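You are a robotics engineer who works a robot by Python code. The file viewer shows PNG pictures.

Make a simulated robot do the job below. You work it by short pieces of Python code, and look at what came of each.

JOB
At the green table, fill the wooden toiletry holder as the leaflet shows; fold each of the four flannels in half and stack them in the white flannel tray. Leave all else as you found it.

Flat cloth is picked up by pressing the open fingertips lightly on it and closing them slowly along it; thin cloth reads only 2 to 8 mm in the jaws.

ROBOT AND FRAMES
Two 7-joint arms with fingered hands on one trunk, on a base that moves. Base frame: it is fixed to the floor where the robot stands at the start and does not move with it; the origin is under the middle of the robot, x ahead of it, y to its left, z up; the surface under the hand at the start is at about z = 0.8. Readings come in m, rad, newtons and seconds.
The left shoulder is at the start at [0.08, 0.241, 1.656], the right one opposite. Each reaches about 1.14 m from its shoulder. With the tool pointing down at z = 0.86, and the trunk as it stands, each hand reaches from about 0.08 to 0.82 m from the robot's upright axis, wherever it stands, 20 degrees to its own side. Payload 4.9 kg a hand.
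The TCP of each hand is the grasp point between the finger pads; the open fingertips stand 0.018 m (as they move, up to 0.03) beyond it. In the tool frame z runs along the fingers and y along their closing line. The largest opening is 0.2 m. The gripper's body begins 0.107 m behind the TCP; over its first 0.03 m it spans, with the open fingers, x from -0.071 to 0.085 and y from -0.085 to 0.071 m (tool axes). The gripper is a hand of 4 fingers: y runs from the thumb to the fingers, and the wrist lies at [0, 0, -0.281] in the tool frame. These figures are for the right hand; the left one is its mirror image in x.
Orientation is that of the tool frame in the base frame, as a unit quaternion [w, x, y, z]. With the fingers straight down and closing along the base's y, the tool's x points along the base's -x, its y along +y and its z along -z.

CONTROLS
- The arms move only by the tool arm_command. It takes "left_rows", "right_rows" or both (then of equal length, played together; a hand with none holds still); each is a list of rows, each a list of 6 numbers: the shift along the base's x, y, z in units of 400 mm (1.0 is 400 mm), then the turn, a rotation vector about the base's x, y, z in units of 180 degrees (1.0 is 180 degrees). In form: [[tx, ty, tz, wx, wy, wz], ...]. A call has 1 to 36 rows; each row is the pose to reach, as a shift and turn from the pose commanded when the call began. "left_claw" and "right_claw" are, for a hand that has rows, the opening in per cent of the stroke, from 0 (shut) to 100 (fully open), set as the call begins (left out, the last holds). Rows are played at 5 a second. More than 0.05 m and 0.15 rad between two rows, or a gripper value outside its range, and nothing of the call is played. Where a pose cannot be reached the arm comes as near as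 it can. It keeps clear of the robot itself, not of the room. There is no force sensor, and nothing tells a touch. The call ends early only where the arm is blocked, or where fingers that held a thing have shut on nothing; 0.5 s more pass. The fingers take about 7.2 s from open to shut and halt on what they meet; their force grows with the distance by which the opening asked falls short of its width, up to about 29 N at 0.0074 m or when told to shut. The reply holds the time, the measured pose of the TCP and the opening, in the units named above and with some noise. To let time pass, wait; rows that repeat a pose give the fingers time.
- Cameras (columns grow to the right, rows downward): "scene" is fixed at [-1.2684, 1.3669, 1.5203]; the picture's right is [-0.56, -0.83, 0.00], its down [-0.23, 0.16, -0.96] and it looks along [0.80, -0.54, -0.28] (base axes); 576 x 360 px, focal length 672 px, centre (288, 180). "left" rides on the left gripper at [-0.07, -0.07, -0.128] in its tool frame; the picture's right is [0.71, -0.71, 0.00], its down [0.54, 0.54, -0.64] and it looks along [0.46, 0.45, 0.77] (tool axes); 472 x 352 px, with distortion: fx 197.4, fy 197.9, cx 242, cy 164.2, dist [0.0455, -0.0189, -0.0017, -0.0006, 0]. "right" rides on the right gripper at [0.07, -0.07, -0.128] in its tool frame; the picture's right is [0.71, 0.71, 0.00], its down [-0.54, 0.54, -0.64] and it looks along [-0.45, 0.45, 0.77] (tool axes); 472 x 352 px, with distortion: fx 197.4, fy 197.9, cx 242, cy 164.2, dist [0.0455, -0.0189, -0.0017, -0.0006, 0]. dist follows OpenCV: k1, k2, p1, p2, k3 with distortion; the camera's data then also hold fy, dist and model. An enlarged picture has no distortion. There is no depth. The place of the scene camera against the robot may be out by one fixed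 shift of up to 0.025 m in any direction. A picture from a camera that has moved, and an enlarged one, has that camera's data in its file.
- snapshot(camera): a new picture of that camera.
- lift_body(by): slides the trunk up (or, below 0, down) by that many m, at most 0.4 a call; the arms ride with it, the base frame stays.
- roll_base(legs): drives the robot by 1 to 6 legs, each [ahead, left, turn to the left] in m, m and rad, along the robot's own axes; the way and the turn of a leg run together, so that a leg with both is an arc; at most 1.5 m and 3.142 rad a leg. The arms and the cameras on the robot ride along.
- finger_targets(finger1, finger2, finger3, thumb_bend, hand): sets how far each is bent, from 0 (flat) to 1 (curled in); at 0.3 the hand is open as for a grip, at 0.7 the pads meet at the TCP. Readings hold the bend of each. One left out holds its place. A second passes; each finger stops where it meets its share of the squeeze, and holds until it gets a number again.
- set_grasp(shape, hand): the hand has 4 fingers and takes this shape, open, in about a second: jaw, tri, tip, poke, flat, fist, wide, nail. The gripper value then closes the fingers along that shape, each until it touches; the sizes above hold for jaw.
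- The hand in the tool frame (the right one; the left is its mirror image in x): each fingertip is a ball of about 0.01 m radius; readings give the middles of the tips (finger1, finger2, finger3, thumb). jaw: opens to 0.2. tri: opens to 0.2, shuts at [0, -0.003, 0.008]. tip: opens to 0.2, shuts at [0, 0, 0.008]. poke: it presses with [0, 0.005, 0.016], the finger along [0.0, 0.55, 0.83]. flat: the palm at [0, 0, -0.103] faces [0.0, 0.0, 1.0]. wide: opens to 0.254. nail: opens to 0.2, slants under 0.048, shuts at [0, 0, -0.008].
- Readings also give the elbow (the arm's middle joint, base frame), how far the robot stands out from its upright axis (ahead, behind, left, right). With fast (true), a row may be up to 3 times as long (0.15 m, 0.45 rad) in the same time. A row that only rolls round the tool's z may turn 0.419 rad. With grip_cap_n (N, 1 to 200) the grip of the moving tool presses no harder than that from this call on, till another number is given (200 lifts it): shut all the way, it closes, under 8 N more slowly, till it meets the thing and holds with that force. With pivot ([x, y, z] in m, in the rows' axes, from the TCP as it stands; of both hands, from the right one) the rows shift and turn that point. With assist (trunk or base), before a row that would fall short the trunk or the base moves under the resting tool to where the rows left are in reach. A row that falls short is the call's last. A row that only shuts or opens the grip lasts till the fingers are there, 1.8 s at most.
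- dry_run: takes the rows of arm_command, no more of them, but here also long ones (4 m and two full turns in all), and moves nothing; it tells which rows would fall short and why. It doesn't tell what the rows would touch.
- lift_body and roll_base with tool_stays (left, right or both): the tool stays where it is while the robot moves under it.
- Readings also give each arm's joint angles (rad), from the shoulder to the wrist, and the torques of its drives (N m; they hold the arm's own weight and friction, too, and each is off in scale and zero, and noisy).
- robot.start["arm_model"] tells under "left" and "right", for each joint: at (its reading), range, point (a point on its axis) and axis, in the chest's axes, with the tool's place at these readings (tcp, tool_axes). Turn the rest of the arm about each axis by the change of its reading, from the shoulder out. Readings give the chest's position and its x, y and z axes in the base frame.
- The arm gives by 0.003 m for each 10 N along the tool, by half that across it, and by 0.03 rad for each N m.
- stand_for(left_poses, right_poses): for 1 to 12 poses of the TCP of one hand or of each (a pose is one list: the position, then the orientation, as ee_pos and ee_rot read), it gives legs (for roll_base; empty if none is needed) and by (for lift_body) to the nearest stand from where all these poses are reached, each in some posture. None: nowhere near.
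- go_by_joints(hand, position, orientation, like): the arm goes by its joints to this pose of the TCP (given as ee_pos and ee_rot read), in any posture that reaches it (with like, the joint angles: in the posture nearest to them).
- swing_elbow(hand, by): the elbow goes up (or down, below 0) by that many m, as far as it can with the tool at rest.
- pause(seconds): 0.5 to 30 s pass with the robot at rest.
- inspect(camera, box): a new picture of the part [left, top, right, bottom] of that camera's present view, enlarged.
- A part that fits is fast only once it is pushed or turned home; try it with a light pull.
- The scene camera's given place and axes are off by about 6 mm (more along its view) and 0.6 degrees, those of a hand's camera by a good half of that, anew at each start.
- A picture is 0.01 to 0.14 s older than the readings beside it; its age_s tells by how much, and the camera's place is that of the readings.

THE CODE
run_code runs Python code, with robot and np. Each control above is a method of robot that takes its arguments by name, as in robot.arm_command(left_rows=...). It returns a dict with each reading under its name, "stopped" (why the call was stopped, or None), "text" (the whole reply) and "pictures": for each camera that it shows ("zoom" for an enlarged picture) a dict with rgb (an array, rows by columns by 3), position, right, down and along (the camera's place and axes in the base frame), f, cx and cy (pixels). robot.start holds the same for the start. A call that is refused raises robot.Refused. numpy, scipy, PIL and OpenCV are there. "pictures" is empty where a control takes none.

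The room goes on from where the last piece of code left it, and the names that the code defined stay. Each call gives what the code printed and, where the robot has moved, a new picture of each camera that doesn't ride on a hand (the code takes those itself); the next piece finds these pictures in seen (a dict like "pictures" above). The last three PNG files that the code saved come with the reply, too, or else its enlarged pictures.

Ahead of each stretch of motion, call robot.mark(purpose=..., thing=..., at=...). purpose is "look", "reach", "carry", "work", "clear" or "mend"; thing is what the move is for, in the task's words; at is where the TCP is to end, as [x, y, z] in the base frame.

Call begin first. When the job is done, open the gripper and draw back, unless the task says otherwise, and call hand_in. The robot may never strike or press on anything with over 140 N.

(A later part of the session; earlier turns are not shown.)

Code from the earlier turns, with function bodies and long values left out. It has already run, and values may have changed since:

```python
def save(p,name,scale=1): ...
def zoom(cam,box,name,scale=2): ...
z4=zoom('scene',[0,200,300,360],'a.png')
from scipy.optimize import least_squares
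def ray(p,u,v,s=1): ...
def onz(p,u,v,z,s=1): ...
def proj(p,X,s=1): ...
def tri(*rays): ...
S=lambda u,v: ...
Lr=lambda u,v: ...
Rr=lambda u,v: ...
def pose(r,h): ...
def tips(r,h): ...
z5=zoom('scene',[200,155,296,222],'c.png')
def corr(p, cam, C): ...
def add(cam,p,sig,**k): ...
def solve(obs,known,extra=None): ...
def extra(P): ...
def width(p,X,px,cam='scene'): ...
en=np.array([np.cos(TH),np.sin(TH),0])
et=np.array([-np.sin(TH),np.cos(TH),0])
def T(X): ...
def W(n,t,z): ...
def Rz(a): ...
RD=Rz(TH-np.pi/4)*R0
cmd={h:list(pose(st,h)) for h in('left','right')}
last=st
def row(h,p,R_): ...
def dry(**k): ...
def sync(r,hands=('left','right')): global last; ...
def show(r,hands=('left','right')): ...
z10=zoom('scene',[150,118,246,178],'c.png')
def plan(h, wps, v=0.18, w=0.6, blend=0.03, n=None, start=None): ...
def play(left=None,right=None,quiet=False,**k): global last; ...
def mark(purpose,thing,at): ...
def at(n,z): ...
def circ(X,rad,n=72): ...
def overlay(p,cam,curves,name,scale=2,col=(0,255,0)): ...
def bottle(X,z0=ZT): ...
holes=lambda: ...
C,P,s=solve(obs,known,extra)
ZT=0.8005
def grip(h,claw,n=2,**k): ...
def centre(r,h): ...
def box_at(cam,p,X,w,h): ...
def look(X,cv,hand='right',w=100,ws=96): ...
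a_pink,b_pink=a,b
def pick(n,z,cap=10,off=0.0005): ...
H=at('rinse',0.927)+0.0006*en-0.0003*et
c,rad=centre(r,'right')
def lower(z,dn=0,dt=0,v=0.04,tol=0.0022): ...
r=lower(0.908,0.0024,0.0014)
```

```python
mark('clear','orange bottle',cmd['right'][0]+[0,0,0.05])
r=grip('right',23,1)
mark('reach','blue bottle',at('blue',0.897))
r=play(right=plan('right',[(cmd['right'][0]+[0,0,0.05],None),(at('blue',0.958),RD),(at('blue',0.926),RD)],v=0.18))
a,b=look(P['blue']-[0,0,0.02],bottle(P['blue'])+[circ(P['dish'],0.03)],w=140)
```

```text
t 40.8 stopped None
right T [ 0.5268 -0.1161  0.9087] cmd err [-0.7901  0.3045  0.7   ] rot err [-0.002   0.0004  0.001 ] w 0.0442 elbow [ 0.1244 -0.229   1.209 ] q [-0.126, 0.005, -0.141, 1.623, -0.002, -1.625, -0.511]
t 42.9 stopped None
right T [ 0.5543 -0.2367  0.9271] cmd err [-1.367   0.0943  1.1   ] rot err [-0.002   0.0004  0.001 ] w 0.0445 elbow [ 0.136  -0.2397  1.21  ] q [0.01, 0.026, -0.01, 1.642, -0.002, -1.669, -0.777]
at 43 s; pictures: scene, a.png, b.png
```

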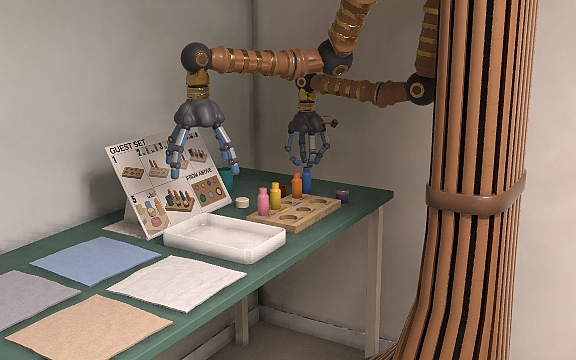

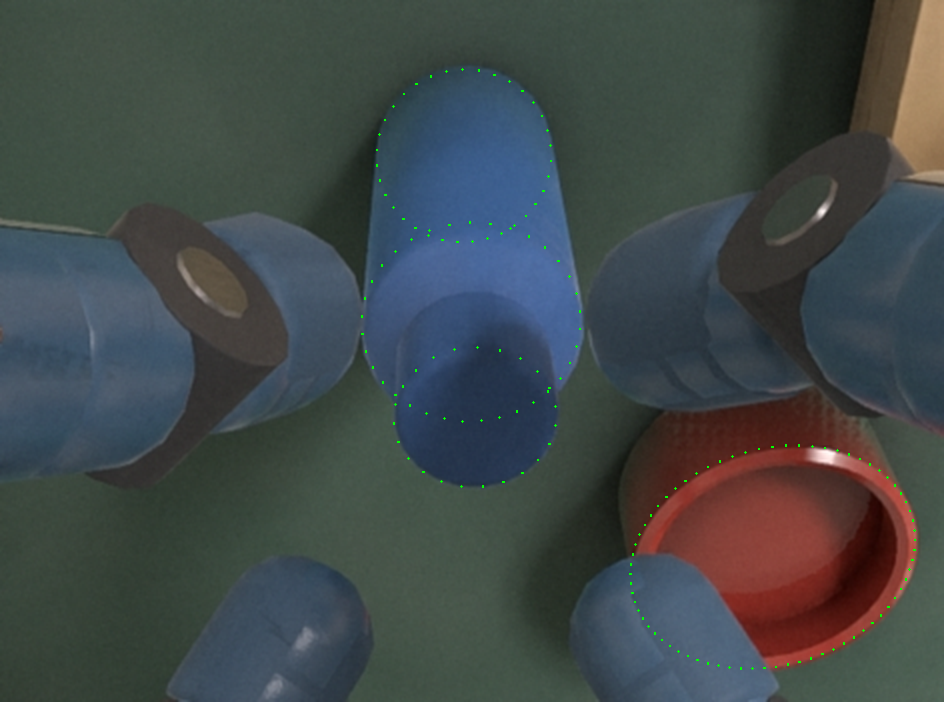

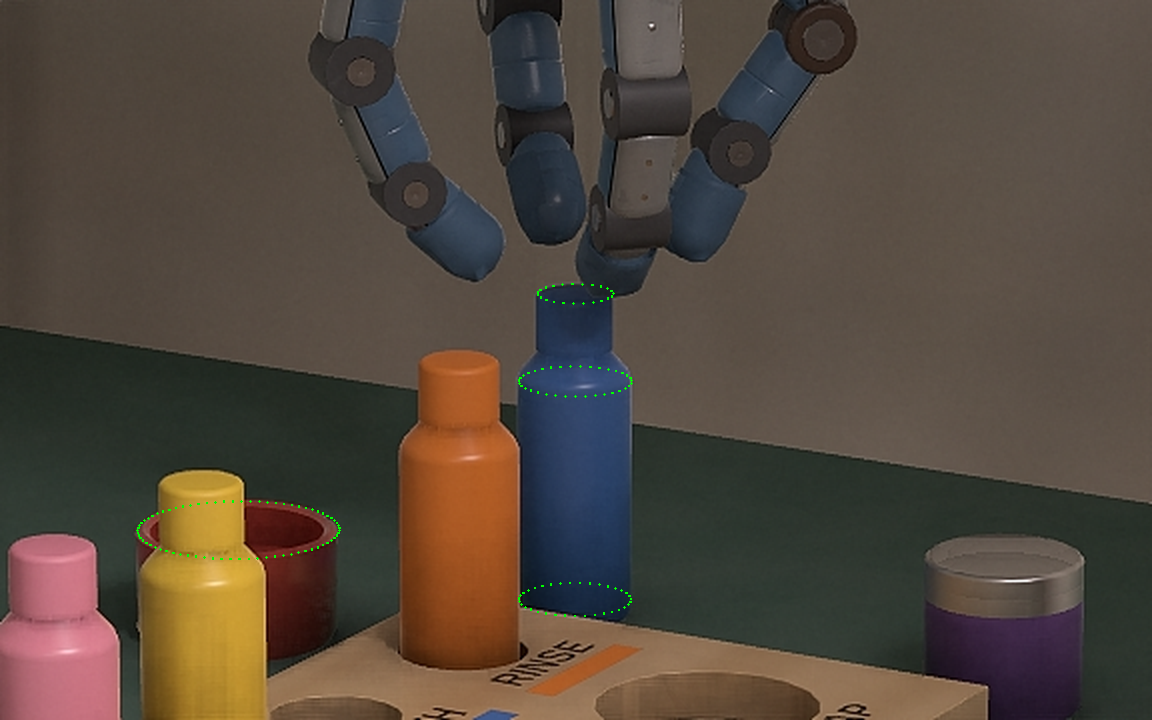

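```python
r=pick('blue',0.896,off=0.0009)
assert 0.015<r['right_grip_width']<0.025
mark('carry','blue bottle',at('bath',0.908))
c,rad=centre(r,'right'); offs=(c-pose(r,'right')[0])*[1,1,0]
H=at('bath',0.927)+0.0014*en-0.0002*et-offs
r=play(right=plan('right',[(at('blue',1.035),None),(H+[0,0,0.11],None),(H+[0,0,0.05],None),(H,None)],v=0.2,blend=0.025))
c,rad=centre(r,'right'); print(T(c),rad)
a,b=look(P['bath']+[0,0,0.02],bottle(c,c[2]-0.0894)+holes())
```

```text
t 45.9 stopped None
right T [ 0.5559 -0.237   0.897 ] cmd err [-0.7359 -0.162   1.    ] rot err [-0.002   0.0004  0.001 ] w 0.0206 elbow [ 0.1382 -0.2397  1.211 ] q [0.01, 0.033, -0.01, 1.564, -0.002, -1.593, -0.778]
centre [ 0.5555 -0.2373  0.889 ] 0.018651785988988572
t 48.8 stopped None
right T [ 0.5251 -0.0475  0.9272] cmd err [-1.3801 -0.1073  0.2   ] rot err [-0.0039  0.0007  0.001 ] w 0.0206 elbow [ 0.1437 -0.218   1.212 ] q [-0.215, 0.054, -0.201, 1.613, 0.009, -1.665, -0.361]
[ 0.5247 -0.0478  0.9192] 0.01865111758913948
at 49 s; pictures: scene, a.png, b.png
```

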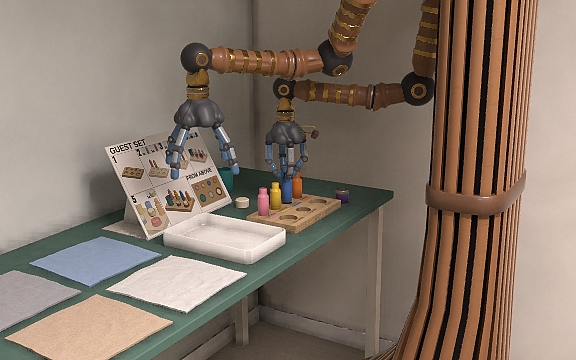

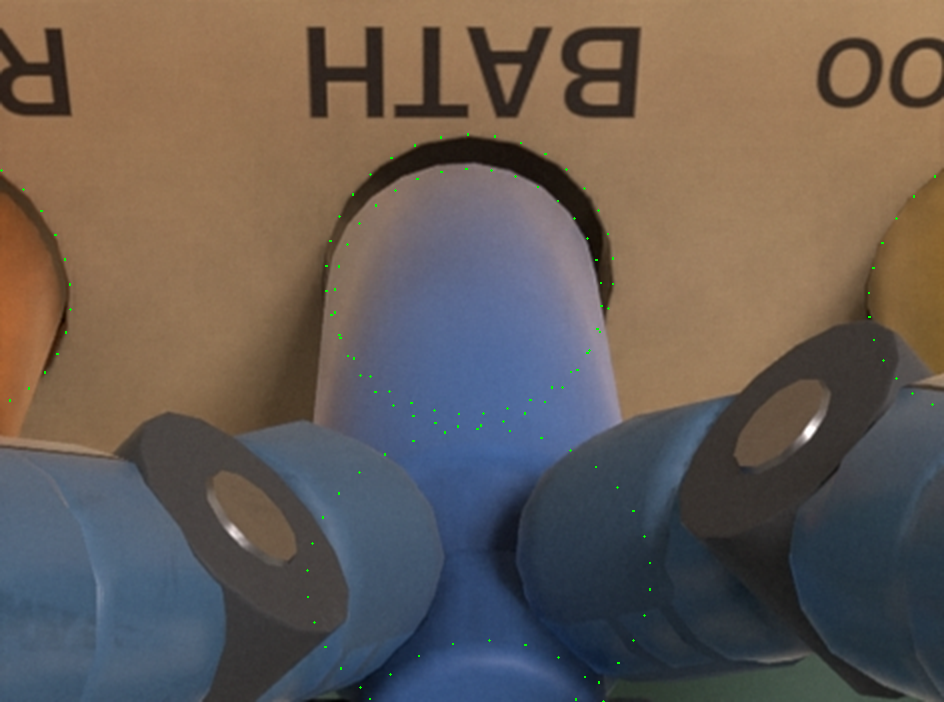

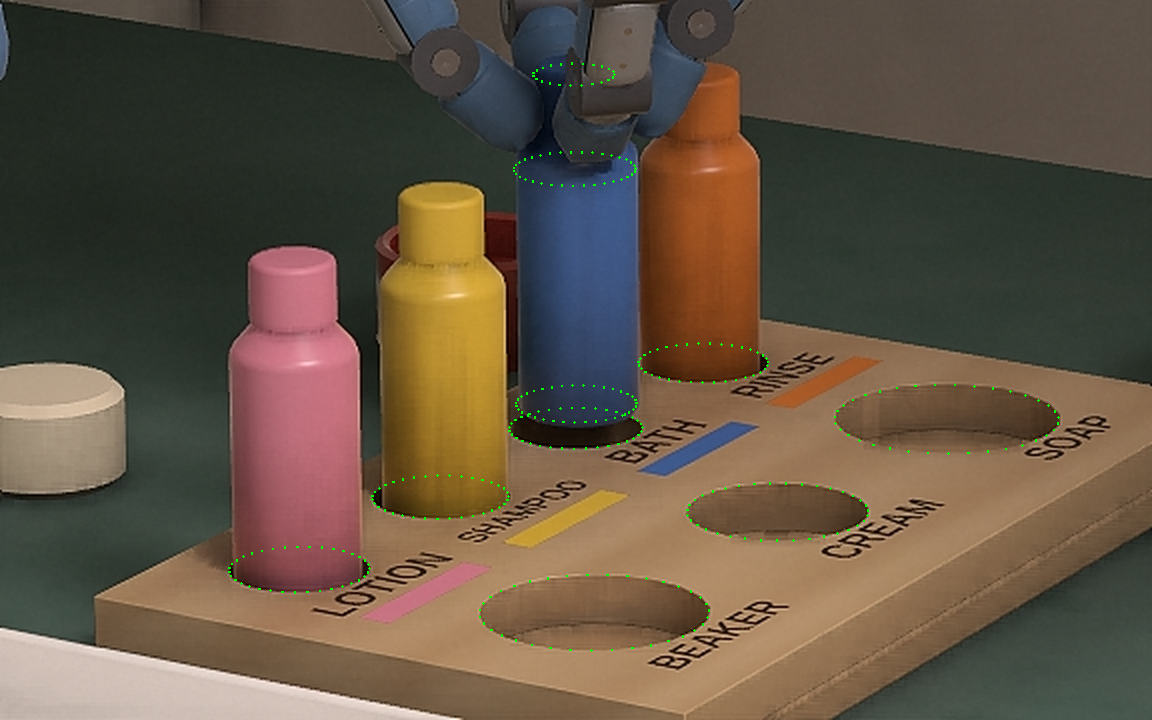

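```python
r=lower(0.908,0.0004,0.0009)
mark('clear','blue bottle',cmd['right'][0]+[0,0,0.05])
r=grip('right',23,1)
mark('reach','red soap dish',at('dish',0.8345))
r=play(right=plan('right',[(cmd['right'][0]+[0,0,0.055],None),(at('dish',0.963)+0.005*en,RD),(at('dish',0.866),RD)],v=0.16,blend=0.025),right_claw=40)
print(r['right_fingertips'])
a,b=look(P['dish'],[circ(P['dish'],0.03),circ(at('dish',ZT+0.002),0.03)]+holes(),w=160)
```

```text
t 50.2 stopped None
right T [ 0.5263 -0.0461  0.9088] cmd err [-0.6217  0.3335  0.8   ] rot err [-0.002   0.0004  0.001 ] w 0.0206 elbow [ 0.145  -0.2175  1.212 ] q [-0.216, 0.058, -0.202, 1.564, 0.009, -1.62, -0.36]
centre [ 0.5255 -0.0461  0.9011] 0.01840110615454035 [-1.44, 13.22, 1.17, 9.66, 0.03, -0.12, -0.07]
t 51.6 stopped None
right T [ 0.5262 -0.0461  0.909 ] cmd err [-0.7127  0.3749  1.    ] rot err [-0.002   0.0004  0.001 ] w 0.0458 elbow [ 0.145  -0.2175  1.212 ] q [-0.216, 0.058, -0.202, 1.566, 0.009, -1.62, -0.36]
t 54.4 stopped None
right T [ 0.6322 -0.1709  0.867 ] cmd err [-1.0178 -0.2522  1.    ] rot err [-0.002   0.0004  0.001 ] w 0.0802 elbow [ 0.2251 -0.2275  1.231 ] q [-0.051, 0.232, -0.089, 1.244, 0.019, -1.473, -0.642]
[[0.049, -0.0001, 0.0083], [0.0003, 0.0489, 0.0085], [-0.0499, -0.0009, 0.0076], [-0.0003, -0.0491, 0.0084]]
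at 54 s; pictures: scene, a.png, b.png
```

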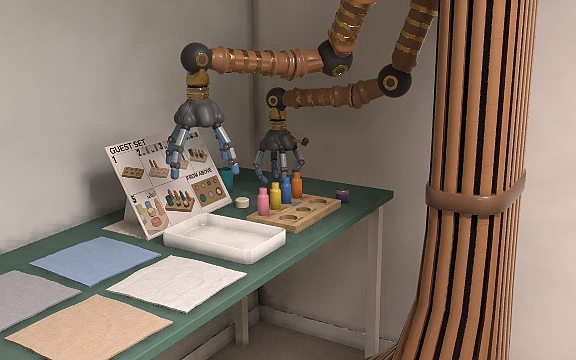

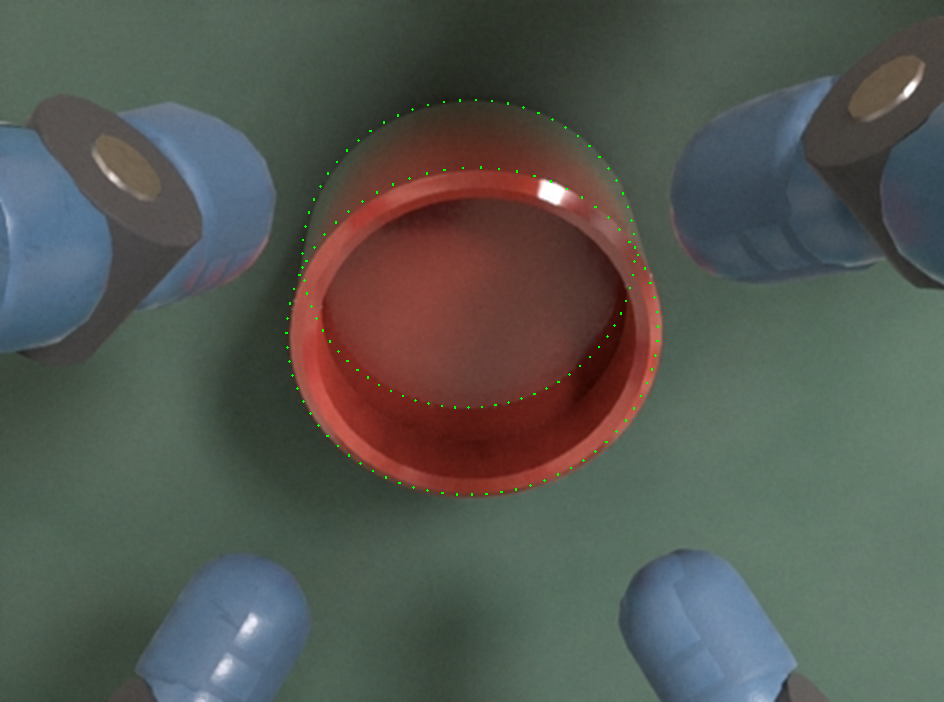

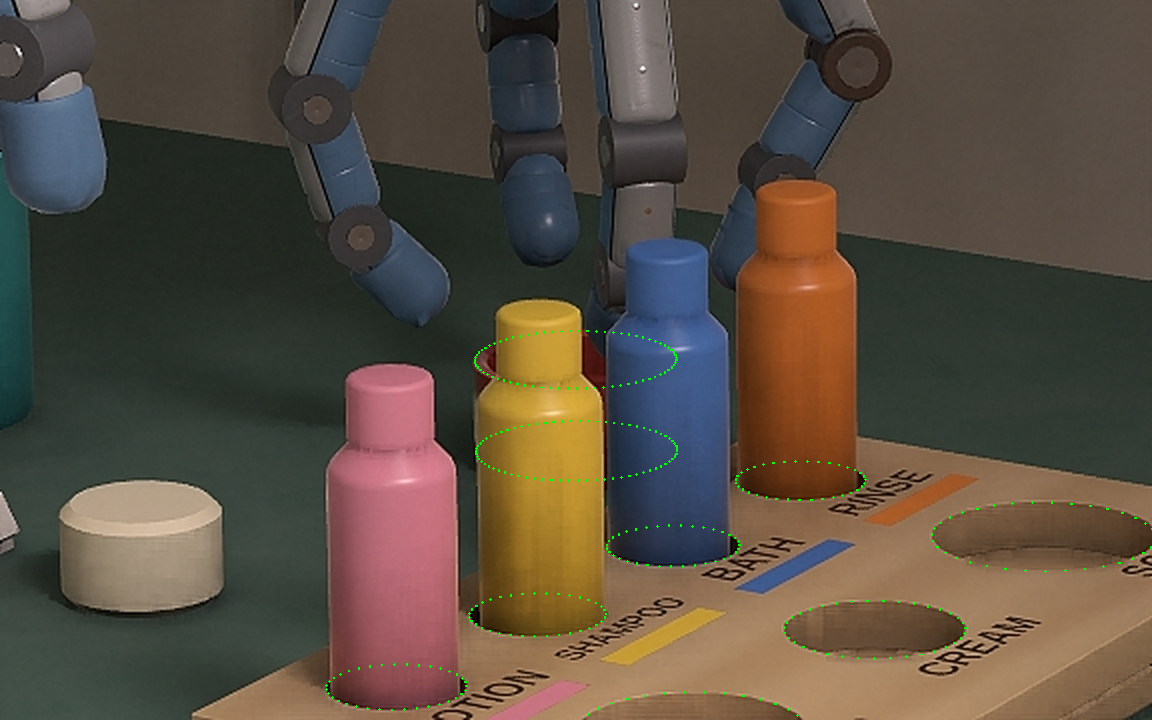

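```python
print(last['t'],T(cmd['right'][0]))
r=pick('dish',0.8335,off=0.001)
assert 0.05<r['right_grip_width']<0.065
RD10=Rz(np.radians(10))*RD
mark('carry','red soap dish',at('soapH',0.846))
p_,R_=pose(r,'right'); c,rad=centre(r,'right'); offs=Rz(np.radians(10)).apply((c-p_)*[1,1,0]); hz=p_[2]-ZT
H=at('soapH',0.8295+hz)+0.0012*en-offs
r=play(right=plan('right',[(at('dish',0.98),None),(np.r_[H[:2],0.98],RD10),(H,None)],v=0.18,blend=0.025))
c,rad=centre(r,'right'); print(T(c),rad); zb_=pose(r,'right')[0][2]-hz
a,b=look(P['soapH']+[0,0,0.01],[circ(np.r_[c[:2],zb_],0.03,36)]+holes(),w=140)
```

```text
54.4 [ 0.6332 -0.1707  0.866 ]
t 57.5 stopped None
right T [ 0.6334 -0.1706  0.8343] cmd err [-0.8674  0.1039  0.8   ] rot err [-0.002   0.0004  0.001 ] w 0.0579 elbow [ 0.2353 -0.2266  1.234 ] q [-0.052, 0.257, -0.091, 1.131, 0.021, -1.384, -0.641]
centre [ 0.6335 -0.17    0.8268] 0.03686098378416084
t 60.8 stopped None
right T [ 0.4401 -0.1071  0.8646] cmd err [-0.5412  0.0674  1.3   ] rot err [-0.002   0.0002  0.0002] w 0.0579 elbow [ 0.0491 -0.2376  1.208 ] q [-0.138, -0.164, -0.176, 1.684, -0.031, -1.522, -0.635]
[ 0.4402 -0.1065  0.8571] 0.03686104901261976
at 61 s; pictures: scene, a.png, b.png
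```

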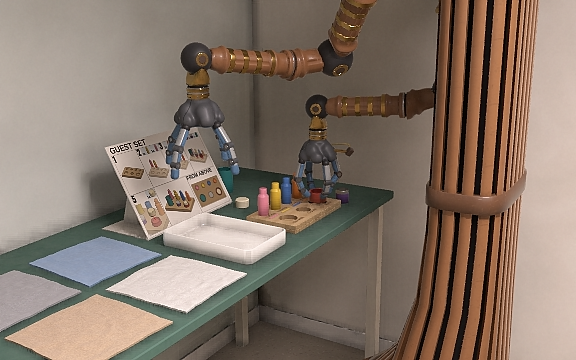

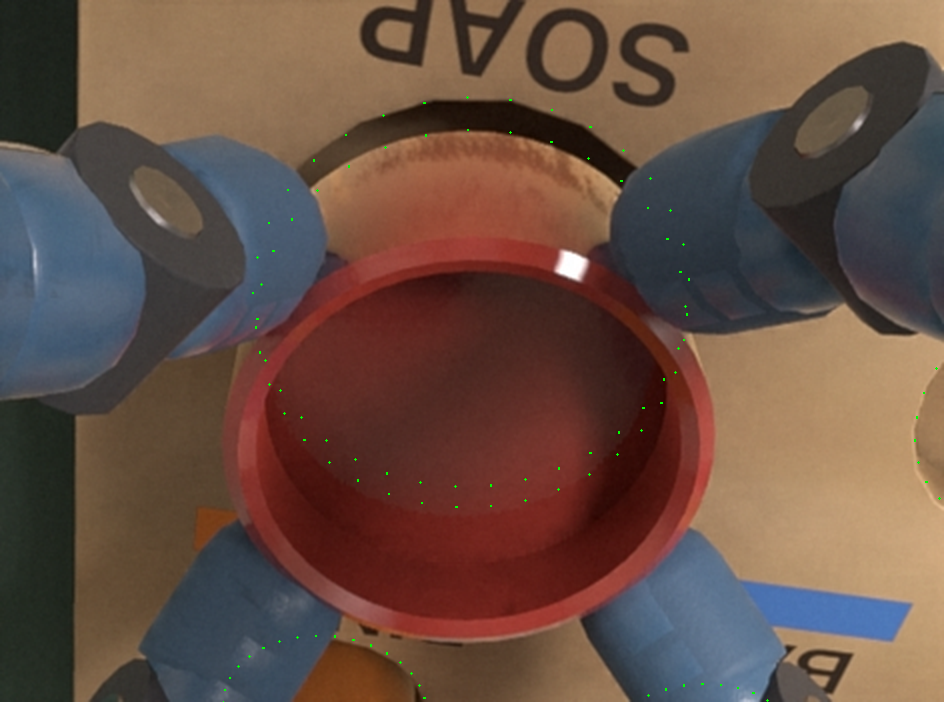

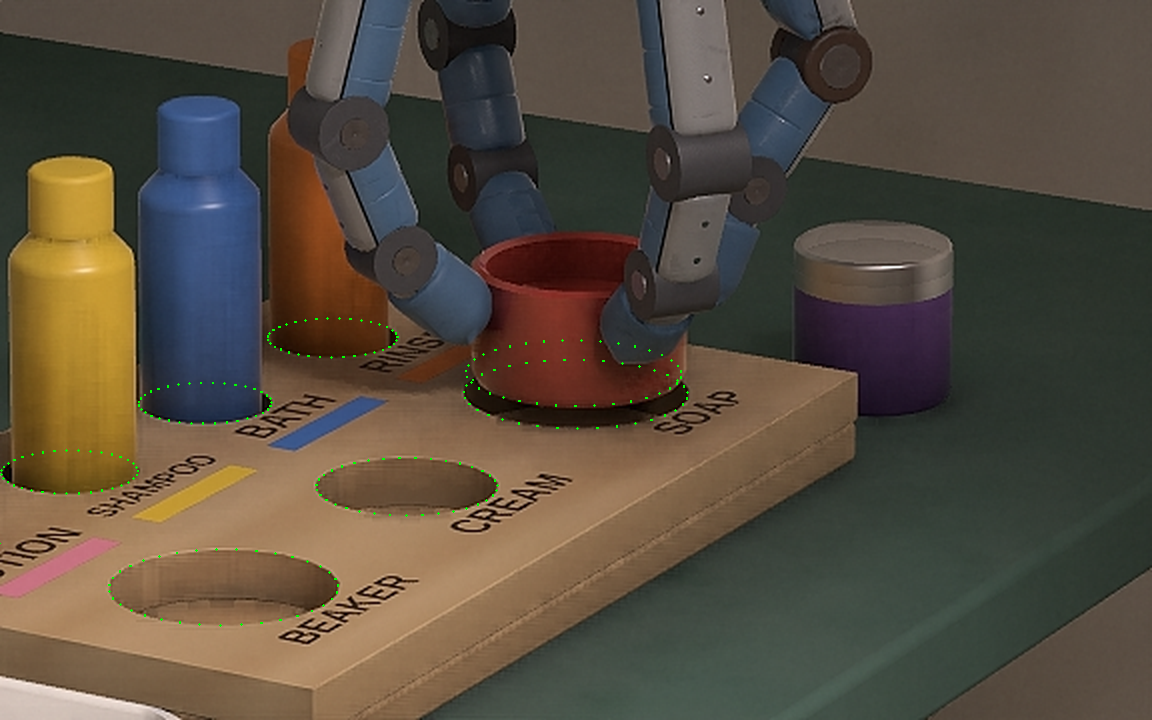

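```python
from scipy.ndimage import map_coordinates
def fitpts(p,cam,uv,z,rad=None):
    q=corr(p,cam,C); X=np.array([onz(q,u,v,z,2) for u,v in uv])
    f=least_squares(lambda x:np.linalg.norm(X[:,:2]-x[:2],axis=1)-(rad or x[2]),[*X[:,:2].mean(0),0.02]); return T(np.r_[f.x[:2],z]),round(f.x[2],4),np.abs(f.fun).max().round(4)
for z in (0.861,0.862,0.863): print(fitpts(a,'right',[(224,440),(716,432),(470,238),(470,640),(350,260),(590,262)],z))
print(fitpts(a,'right',[(470,131),(330,180),(612,183)],0.8308,0.03)); print('hole',T(P['soapH']),fitpts(a,'right',[(470,99),(300,178),(630,168)],0.8248,0.0312))
```

```text
(array([ 0.4402, -0.1076,  0.861 ]), np.float64(0.0301), np.float64(0.0004))
(array([ 0.4395, -0.1077,  0.862 ]), np.float64(0.0299), np.float64(0.0003))
(array([ 0.4388, -0.1079,  0.863 ]), np.float64(0.0297), np.float64(0.0003))
(array([ 0.4407, -0.1072,  0.8308]), np.float64(0.02), np.float64(0.0003))
hole [ 0.4395 -0.1066  0.8248] (array([ 0.4402, -0.107 ,  0.8248]), np.float64(0.02), np.float64(0.0004))
at 61 s; pictures: none, as the robot has not moved
```

```python
r=lower(0.8452,0.0002,0.0007,tol=0.004)
a,b=look(P['soapH']+[0,0,0.01],holes(),w=140)
```

```text
t 61.8 stopped None
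right T [ 0.4399 -0.1061  0.8465] cmd err [-0.9565  0.3439  1.3   ] rot err [-0.002   0.0002  0.0002] w 0.0576 elbow [ 0.0513 -0.2375  1.208 ] q [-0.138, -0.157, -0.178, 1.634, -0.03, -1.477, -0.632]
centre [ 0.4403 -0.1057  0.8389] 0.036806680850469446 [-0.95, 7.68, 0.96, 9.67, -0.12, -0.13, -0.22]
at 62 s; pictures: scene, a.png, b.png
```

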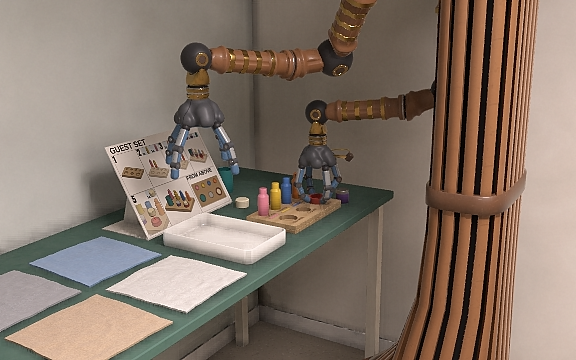

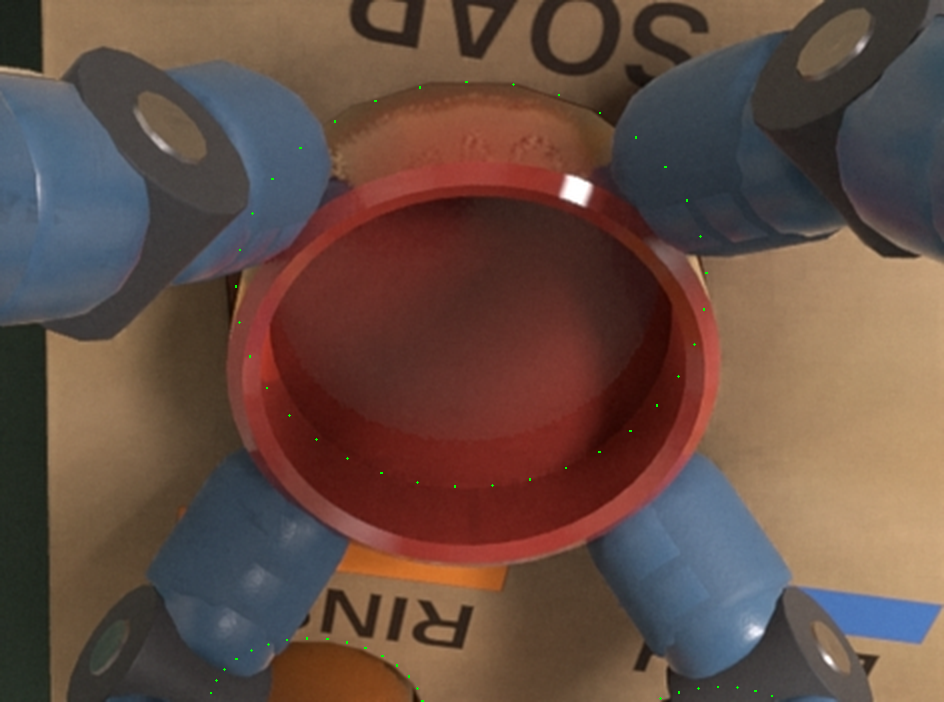

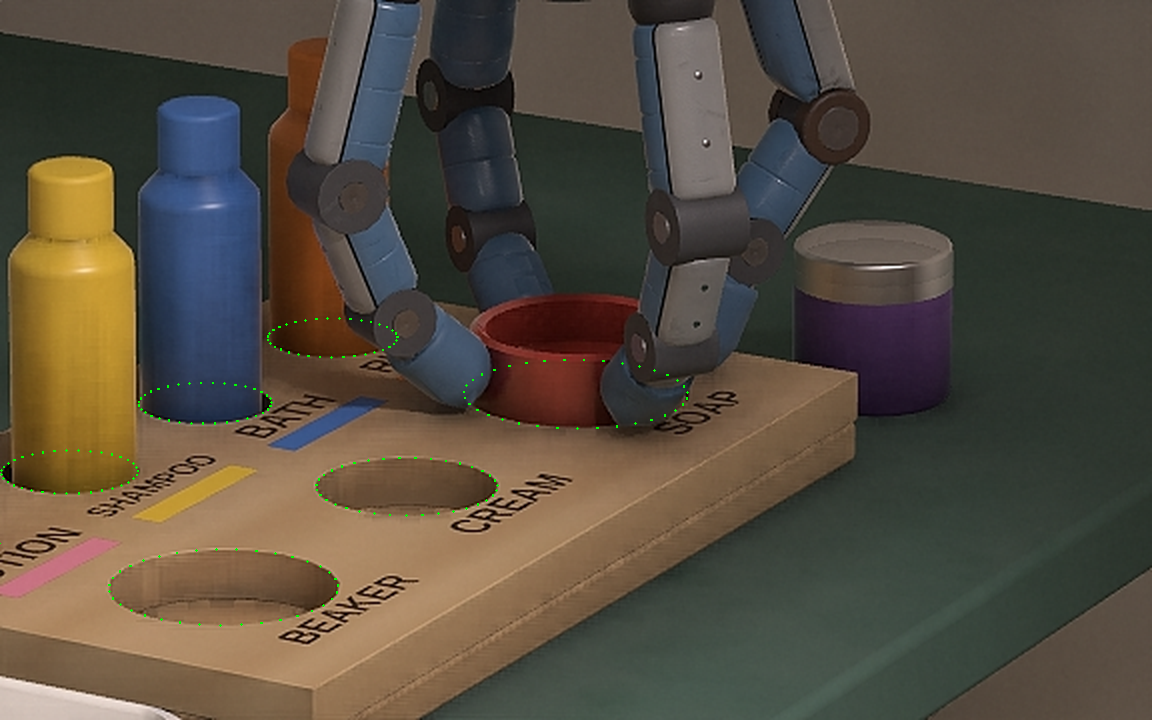

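```python
mark('clear','red soap dish',cmd['right'][0]+[0,0,0.05])
r=grip('right',35,1)
mark('reach','purple cream jar',at('jar',0.843))
r=play(right=plan('right',[(cmd['right'][0]+[0,0,0.06],None),(at('jar',0.91),RD),(at('jar',0.878),RD)],v=0.16,blend=0.025))
a,b=look(P['jar'],[circ(P['jar'],0.0229),circ(at('jar',ZT+0.002),0.0229)]+holes(),w=160)
```

```text
t 63.2 stopped None
right T [ 0.4395 -0.1059  0.8462] cmd err [-1.4117  0.5508  1.    ] rot err [-0.002   0.0002  0.0002] w 0.0691 elbow [ 0.0513 -0.2375  1.208 ] q [-0.14, -0.159, -0.178, 1.634, -0.03, -1.477, -0.632]
t 65.4 stopped None
right T [ 0.4016 -0.2202  0.8784] cmd err [-1.5613 -0.5253  0.4   ] rot err [-0.0059  0.0011 -0.001 ] w 0.069 elbow [-0.0099 -0.2492  1.217 ] q [-0.08, -0.3, 0.016, 1.836, 0.0, -1.536, -0.71]
at 65 s; pictures: scene, a.png, b.png
```

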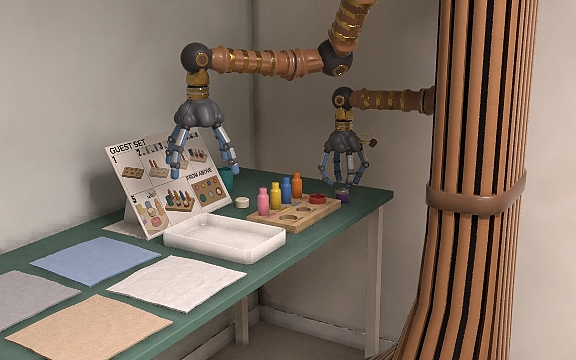

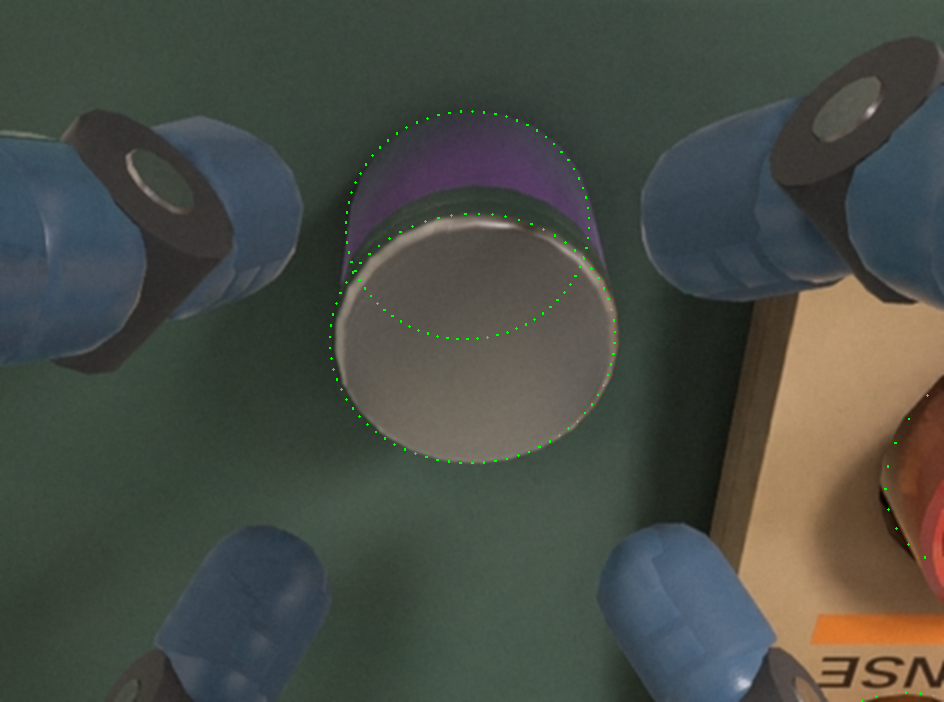

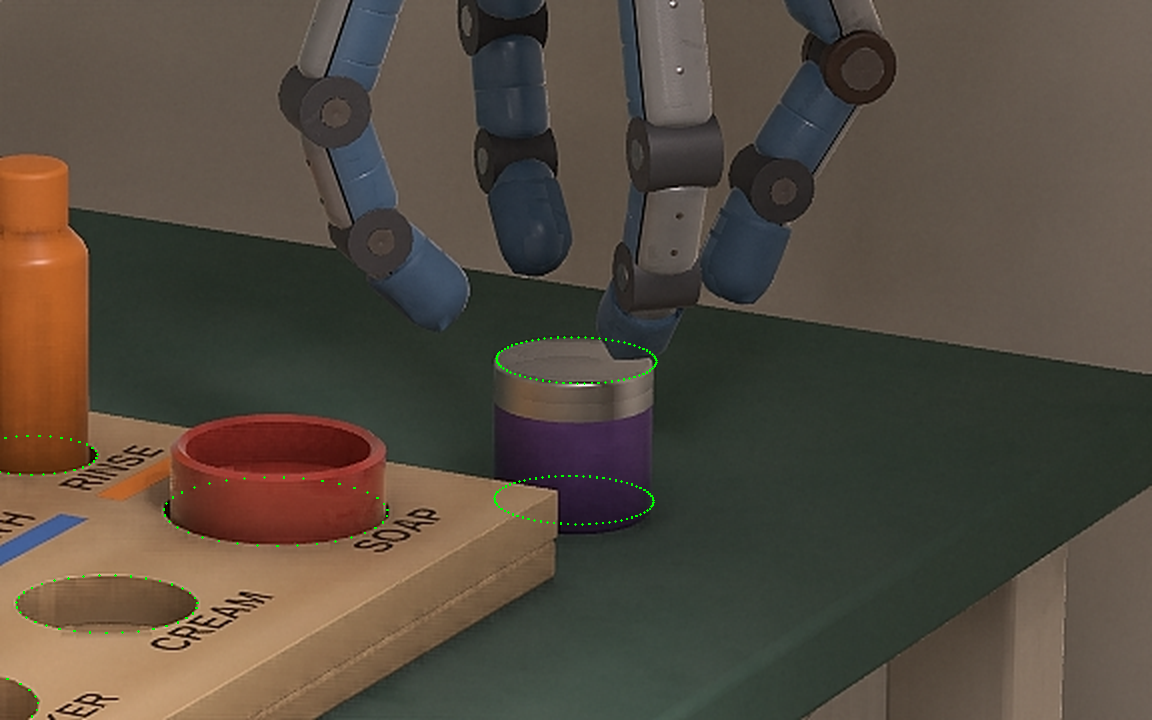

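```python
P['jar']=P['jar']+0.0006*et
r=pick('jar',0.8425,off=0.0012)
assert 0.038<r['right_grip_width']<0.05
mark('carry','purple cream jar',at('creamH',0.854))
p_,R_=pose(r,'right'); c,rad=centre(r,'right'); offs=(c-p_)*[1,1,0]; hz=p_[2]-ZT
H=at('creamH',0.829+hz)+0.0012*en-offs
r=play(right=plan('right',[(at('jar',0.94),None),(np.r_[H[:2],0.945],None),(H,None)],v=0.18,blend=0.025))
c,rad=centre(r,'right'); print(T(c),rad); zb_=pose(r,'right')[0][2]-hz; print(zb_)
a,b=look(P['creamH']+[0,0,0.015],[circ(np.r_[c[:2],zb_+0.001],0.0229,36),circ(np.r_[c[:2],zb_+0.044],0.0229,36)]+holes(),w=130)
```

```text
t 68.5 stopped None
right T [ 0.403  -0.2191  0.8435] cmd err [-1.3711  0.0004  1.    ] rot err [-0.0059  0.0011 -0.001 ] w 0.0386 elbow [-0.0033 -0.2489  1.215 ] q [-0.082, -0.284, 0.014, 1.737, 0.0, -1.454, -0.707]
centre [ 0.4053 -0.2171  0.8356] 0.02985847176048471
t 71.5 stopped None
right T [ 0.4379 -0.0142  0.8726] cmd err [-0.7724  0.2011  0.6   ] rot err [-0.0043 -0.0013 -0.001 ] w 0.0386 elbow [ 0.0832 -0.2278  1.207 ] q [-0.236, -0.08, -0.3, 1.62, -0.028, -1.545, -0.241]
[ 0.4403 -0.0122  0.8647] 0.02985836223889677
0.8296
at 72 s; pictures: scene, a.png, b.png
```

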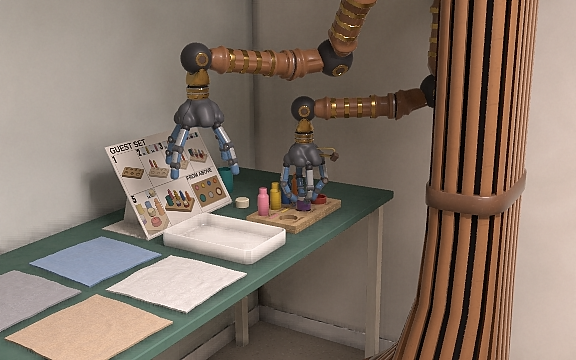

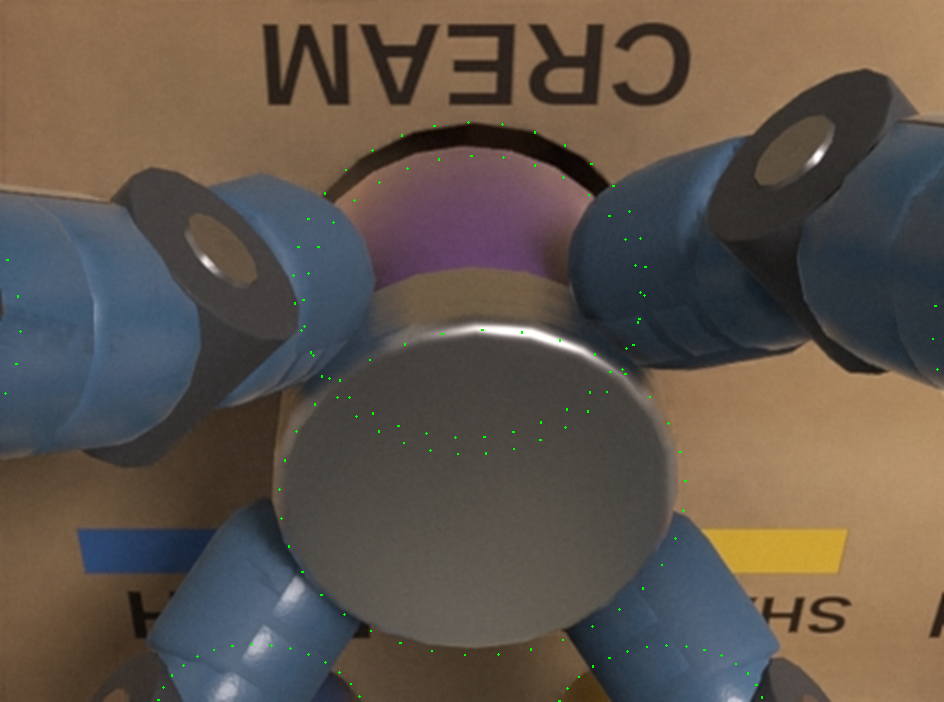

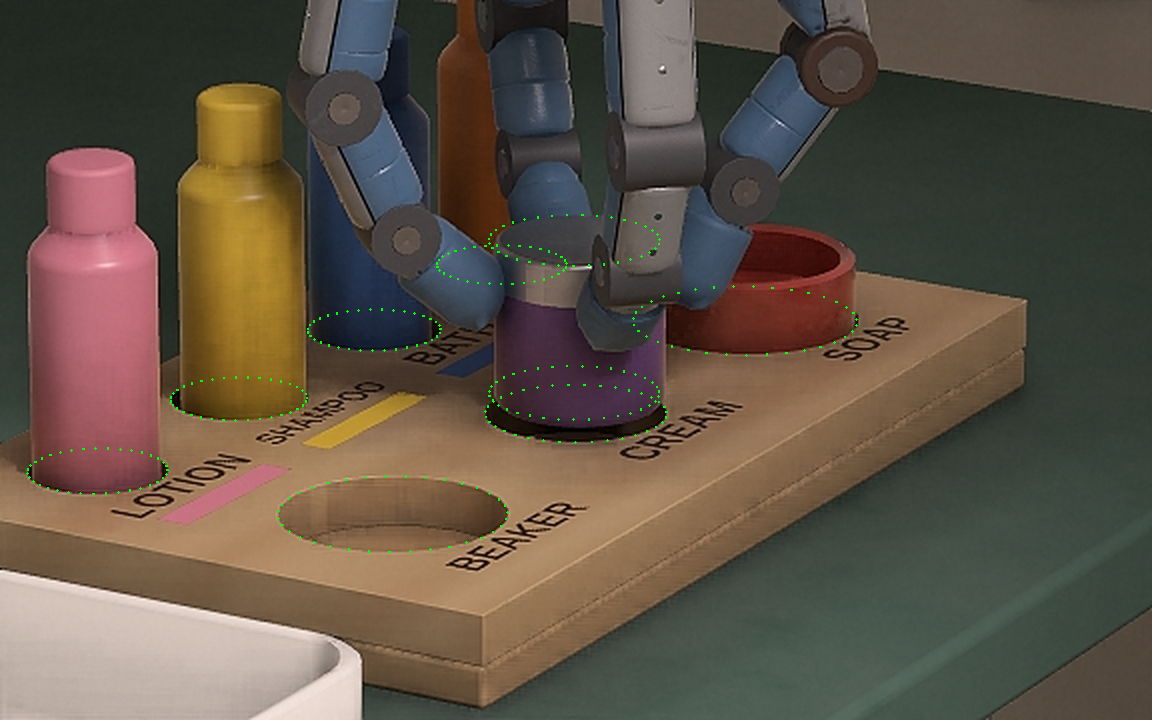

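```python
r=lower(0.8538,0.0007,0.0006)
a,b=look(P['creamH']+[0,0,0.015],holes(),w=130)
fb=fitpts(a_pink,'right',[(580,439),(500,462),(660,461),(458,515),(688,498)],ZT+0.001,0.0285); print(fb)
o,d=ray(corr(z5,'scene',C),328,149,2); k=(fb[0][1]-o@et)/(d@et); print(T(o+k*d))
for z in (0.97,0.9,0.87): print(dry(right=[(cmd['right'][0]+[0,0,0.1],RD),(W(fb[0][0],fb[0][1],z),RD)]))
```

```text
t 72.8 stopped None
right T [ 0.4385 -0.0136  0.8553] cmd err [-0.9594  0.2467  1.5   ] rot err [-0.0023 -0.0016 -0.001 ] w 0.0387 elbow [ 0.0859 -0.2268  1.207 ] q [-0.236, -0.072, -0.3, 1.571, -0.024, -1.501, -0.237]
centre [ 0.4408 -0.0116  0.8474] 0.029858093165129402 [-0.49, 9.27, 0.99, 8.8, 0.12, -0.09, -0.22]
(array([ 0.8292, -0.1188,  0.8015]), np.float64(0.02), np.float64(0.0003))
[ 0.8292 -0.1188  0.8839]
every row is in reach
right fingertips at the last pose, as now bent (base frame): [[0.775, 0.245, 0.963], [0.814, 0.265, 0.963], [0.83, 0.224, 0.963], [0.793, 0.209, 0.963]]
right hand would fall short: row 2 (row 2: the arm is stretched; short by 0.032 m and 0.0 rad; the last pose is in reach with the trunk moved by -0.05 m; with assist the robot looks for a place from which the rows are in reach)
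right fingertips at the last pose, as now bent (base frame): [[0.775, 0.245, 0.893], [0.814, 0.265, 0.893], [0.83, 0.224, 0.893], [0.793, 0.209, 0.893]]
right hand would fall short: row 2 (row 2: the arm is stretched; short by 0.051 m and 0.0 rad; the last pose is in reach with the trunk moved by -0.1 m; with assist the robot looks for a place from which the rows are in reach)
right fingertips at the last pose, as now bent (base frame): [[0.775, 0.245, 0.863], [0.814, 0.265, 0.863], [0.83, 0.224, 0.863], [0.793, 0.209, 0.863]]
at 73 s; pictures: scene, a.png, b.png
```

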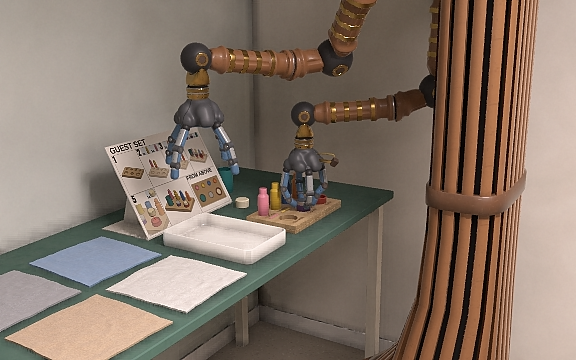

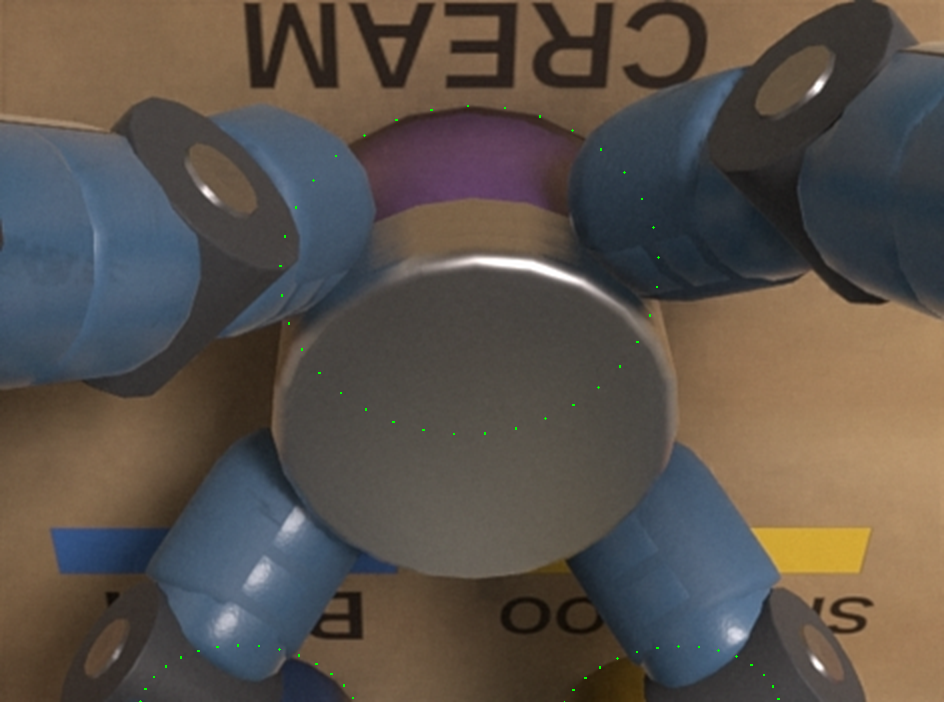

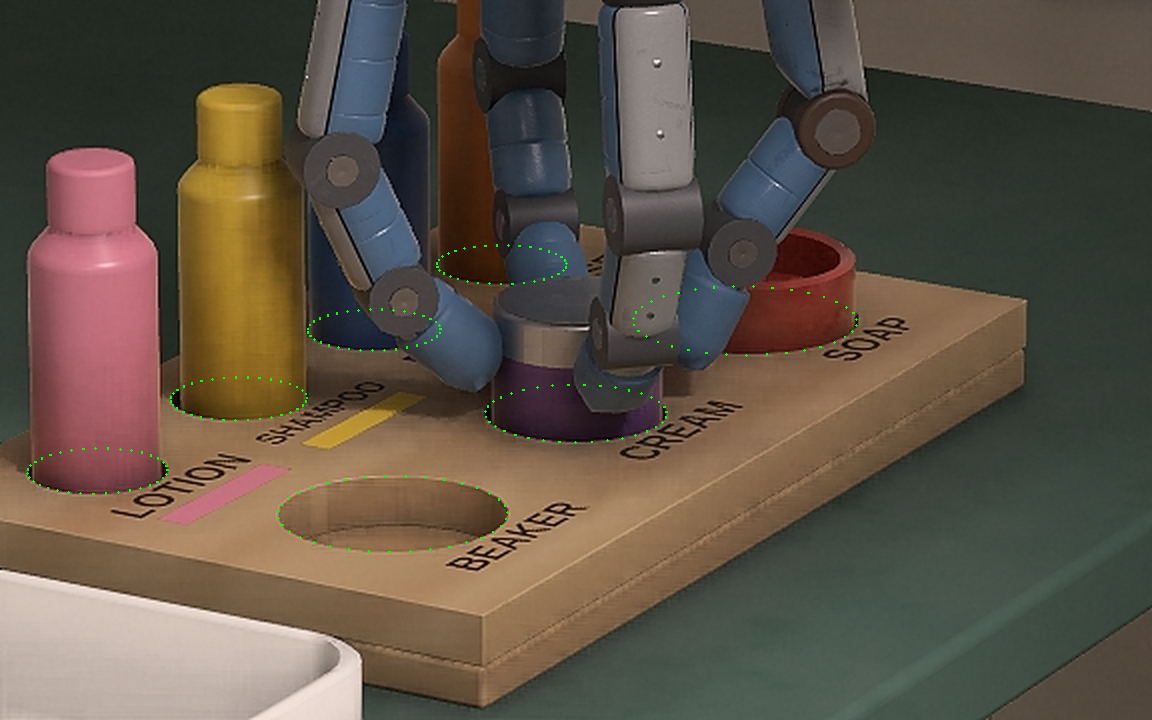

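```python
P['beaker']=W(0.8292,-0.1188,0.884)
mark('clear','purple cream jar',cmd['right'][0]+[0,0,0.1])
r=grip('right',29,1)
mark('reach','teal beaker',at('beaker',0.877))
r=play(right=plan('right',[(cmd['right'][0]+[0,0,0.115],None),(at('beaker',1.025)-0.16*en-0.02*et,RD),(at('beaker',1.035),RD)],v=0.2,blend=0.03),right_claw=29)
r=robot.swing_elbow(hand='left',by=-0.15); last=r; show(r)
a,b=look(P['beaker']+[0,0,0.03],[circ(P['beaker'],0.0285),circ(at('beaker',ZT+0.002),0.0285)],w=260,ws=160)
q=corr(z10,'scene',C); o,d=ray(q,560,108,2); k=(-0.022-o@et)/(d@et); print('leaflet top right',T(o+k*d))
print('leg',T(onz(corr(z4,'scene',C),930,668,0,2)))
```

```text
t 74.0 stopped None
right T [ 0.4382 -0.0138  0.8548] cmd err [-1.1745  0.0149  1.    ] rot err [-0.0023 -0.0016 -0.001 ] w 0.0563 elbow [ 0.0859 -0.2268  1.207 ] q [-0.236, -0.073, -0.3, 1.569, -0.024, -1.499, -0.237]
t 77.7 stopped None
right T [ 0.8281 -0.1191  1.0359] cmd err [-1.1049 -0.3286  0.9   ] rot err [-0.0039  0.0007 -0.001 ] w 0.0562 elbow [ 0.4173 -0.1984  1.36  ] q [-0.098, 0.759, -0.133, 0.82, 0.087, -1.573, -0.581]
t 80.0 stopped None
left T [0.5273 0.3934 1.0605] cmd err [-0.2569  2.0938 -0.3   ] rot err [-0.0004  0.002   0.002 ] w 0.1998 elbow [0.1692 0.2153 1.217 ] q [-0.684, 0.154, 1.098, 1.913, -0.152, -1.979, 1.103]
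right T [ 0.8284 -0.1177  1.0356] cmd err [-0.7989  1.0701  0.6   ] rot err [-0.0023 -0.0016 -0.001 ] w 0.0562 elbow [ 0.4173 -0.1984  1.361 ] q [-0.099, 0.761, -0.133, 0.815, 0.087, -1.569, -0.579]
leaflet top right [ 0.8728 -0.022   1.0513]
leg [ 0.9556 -0.3708  0.    ]
at 80 s; pictures: scene, a.png, b.png
```

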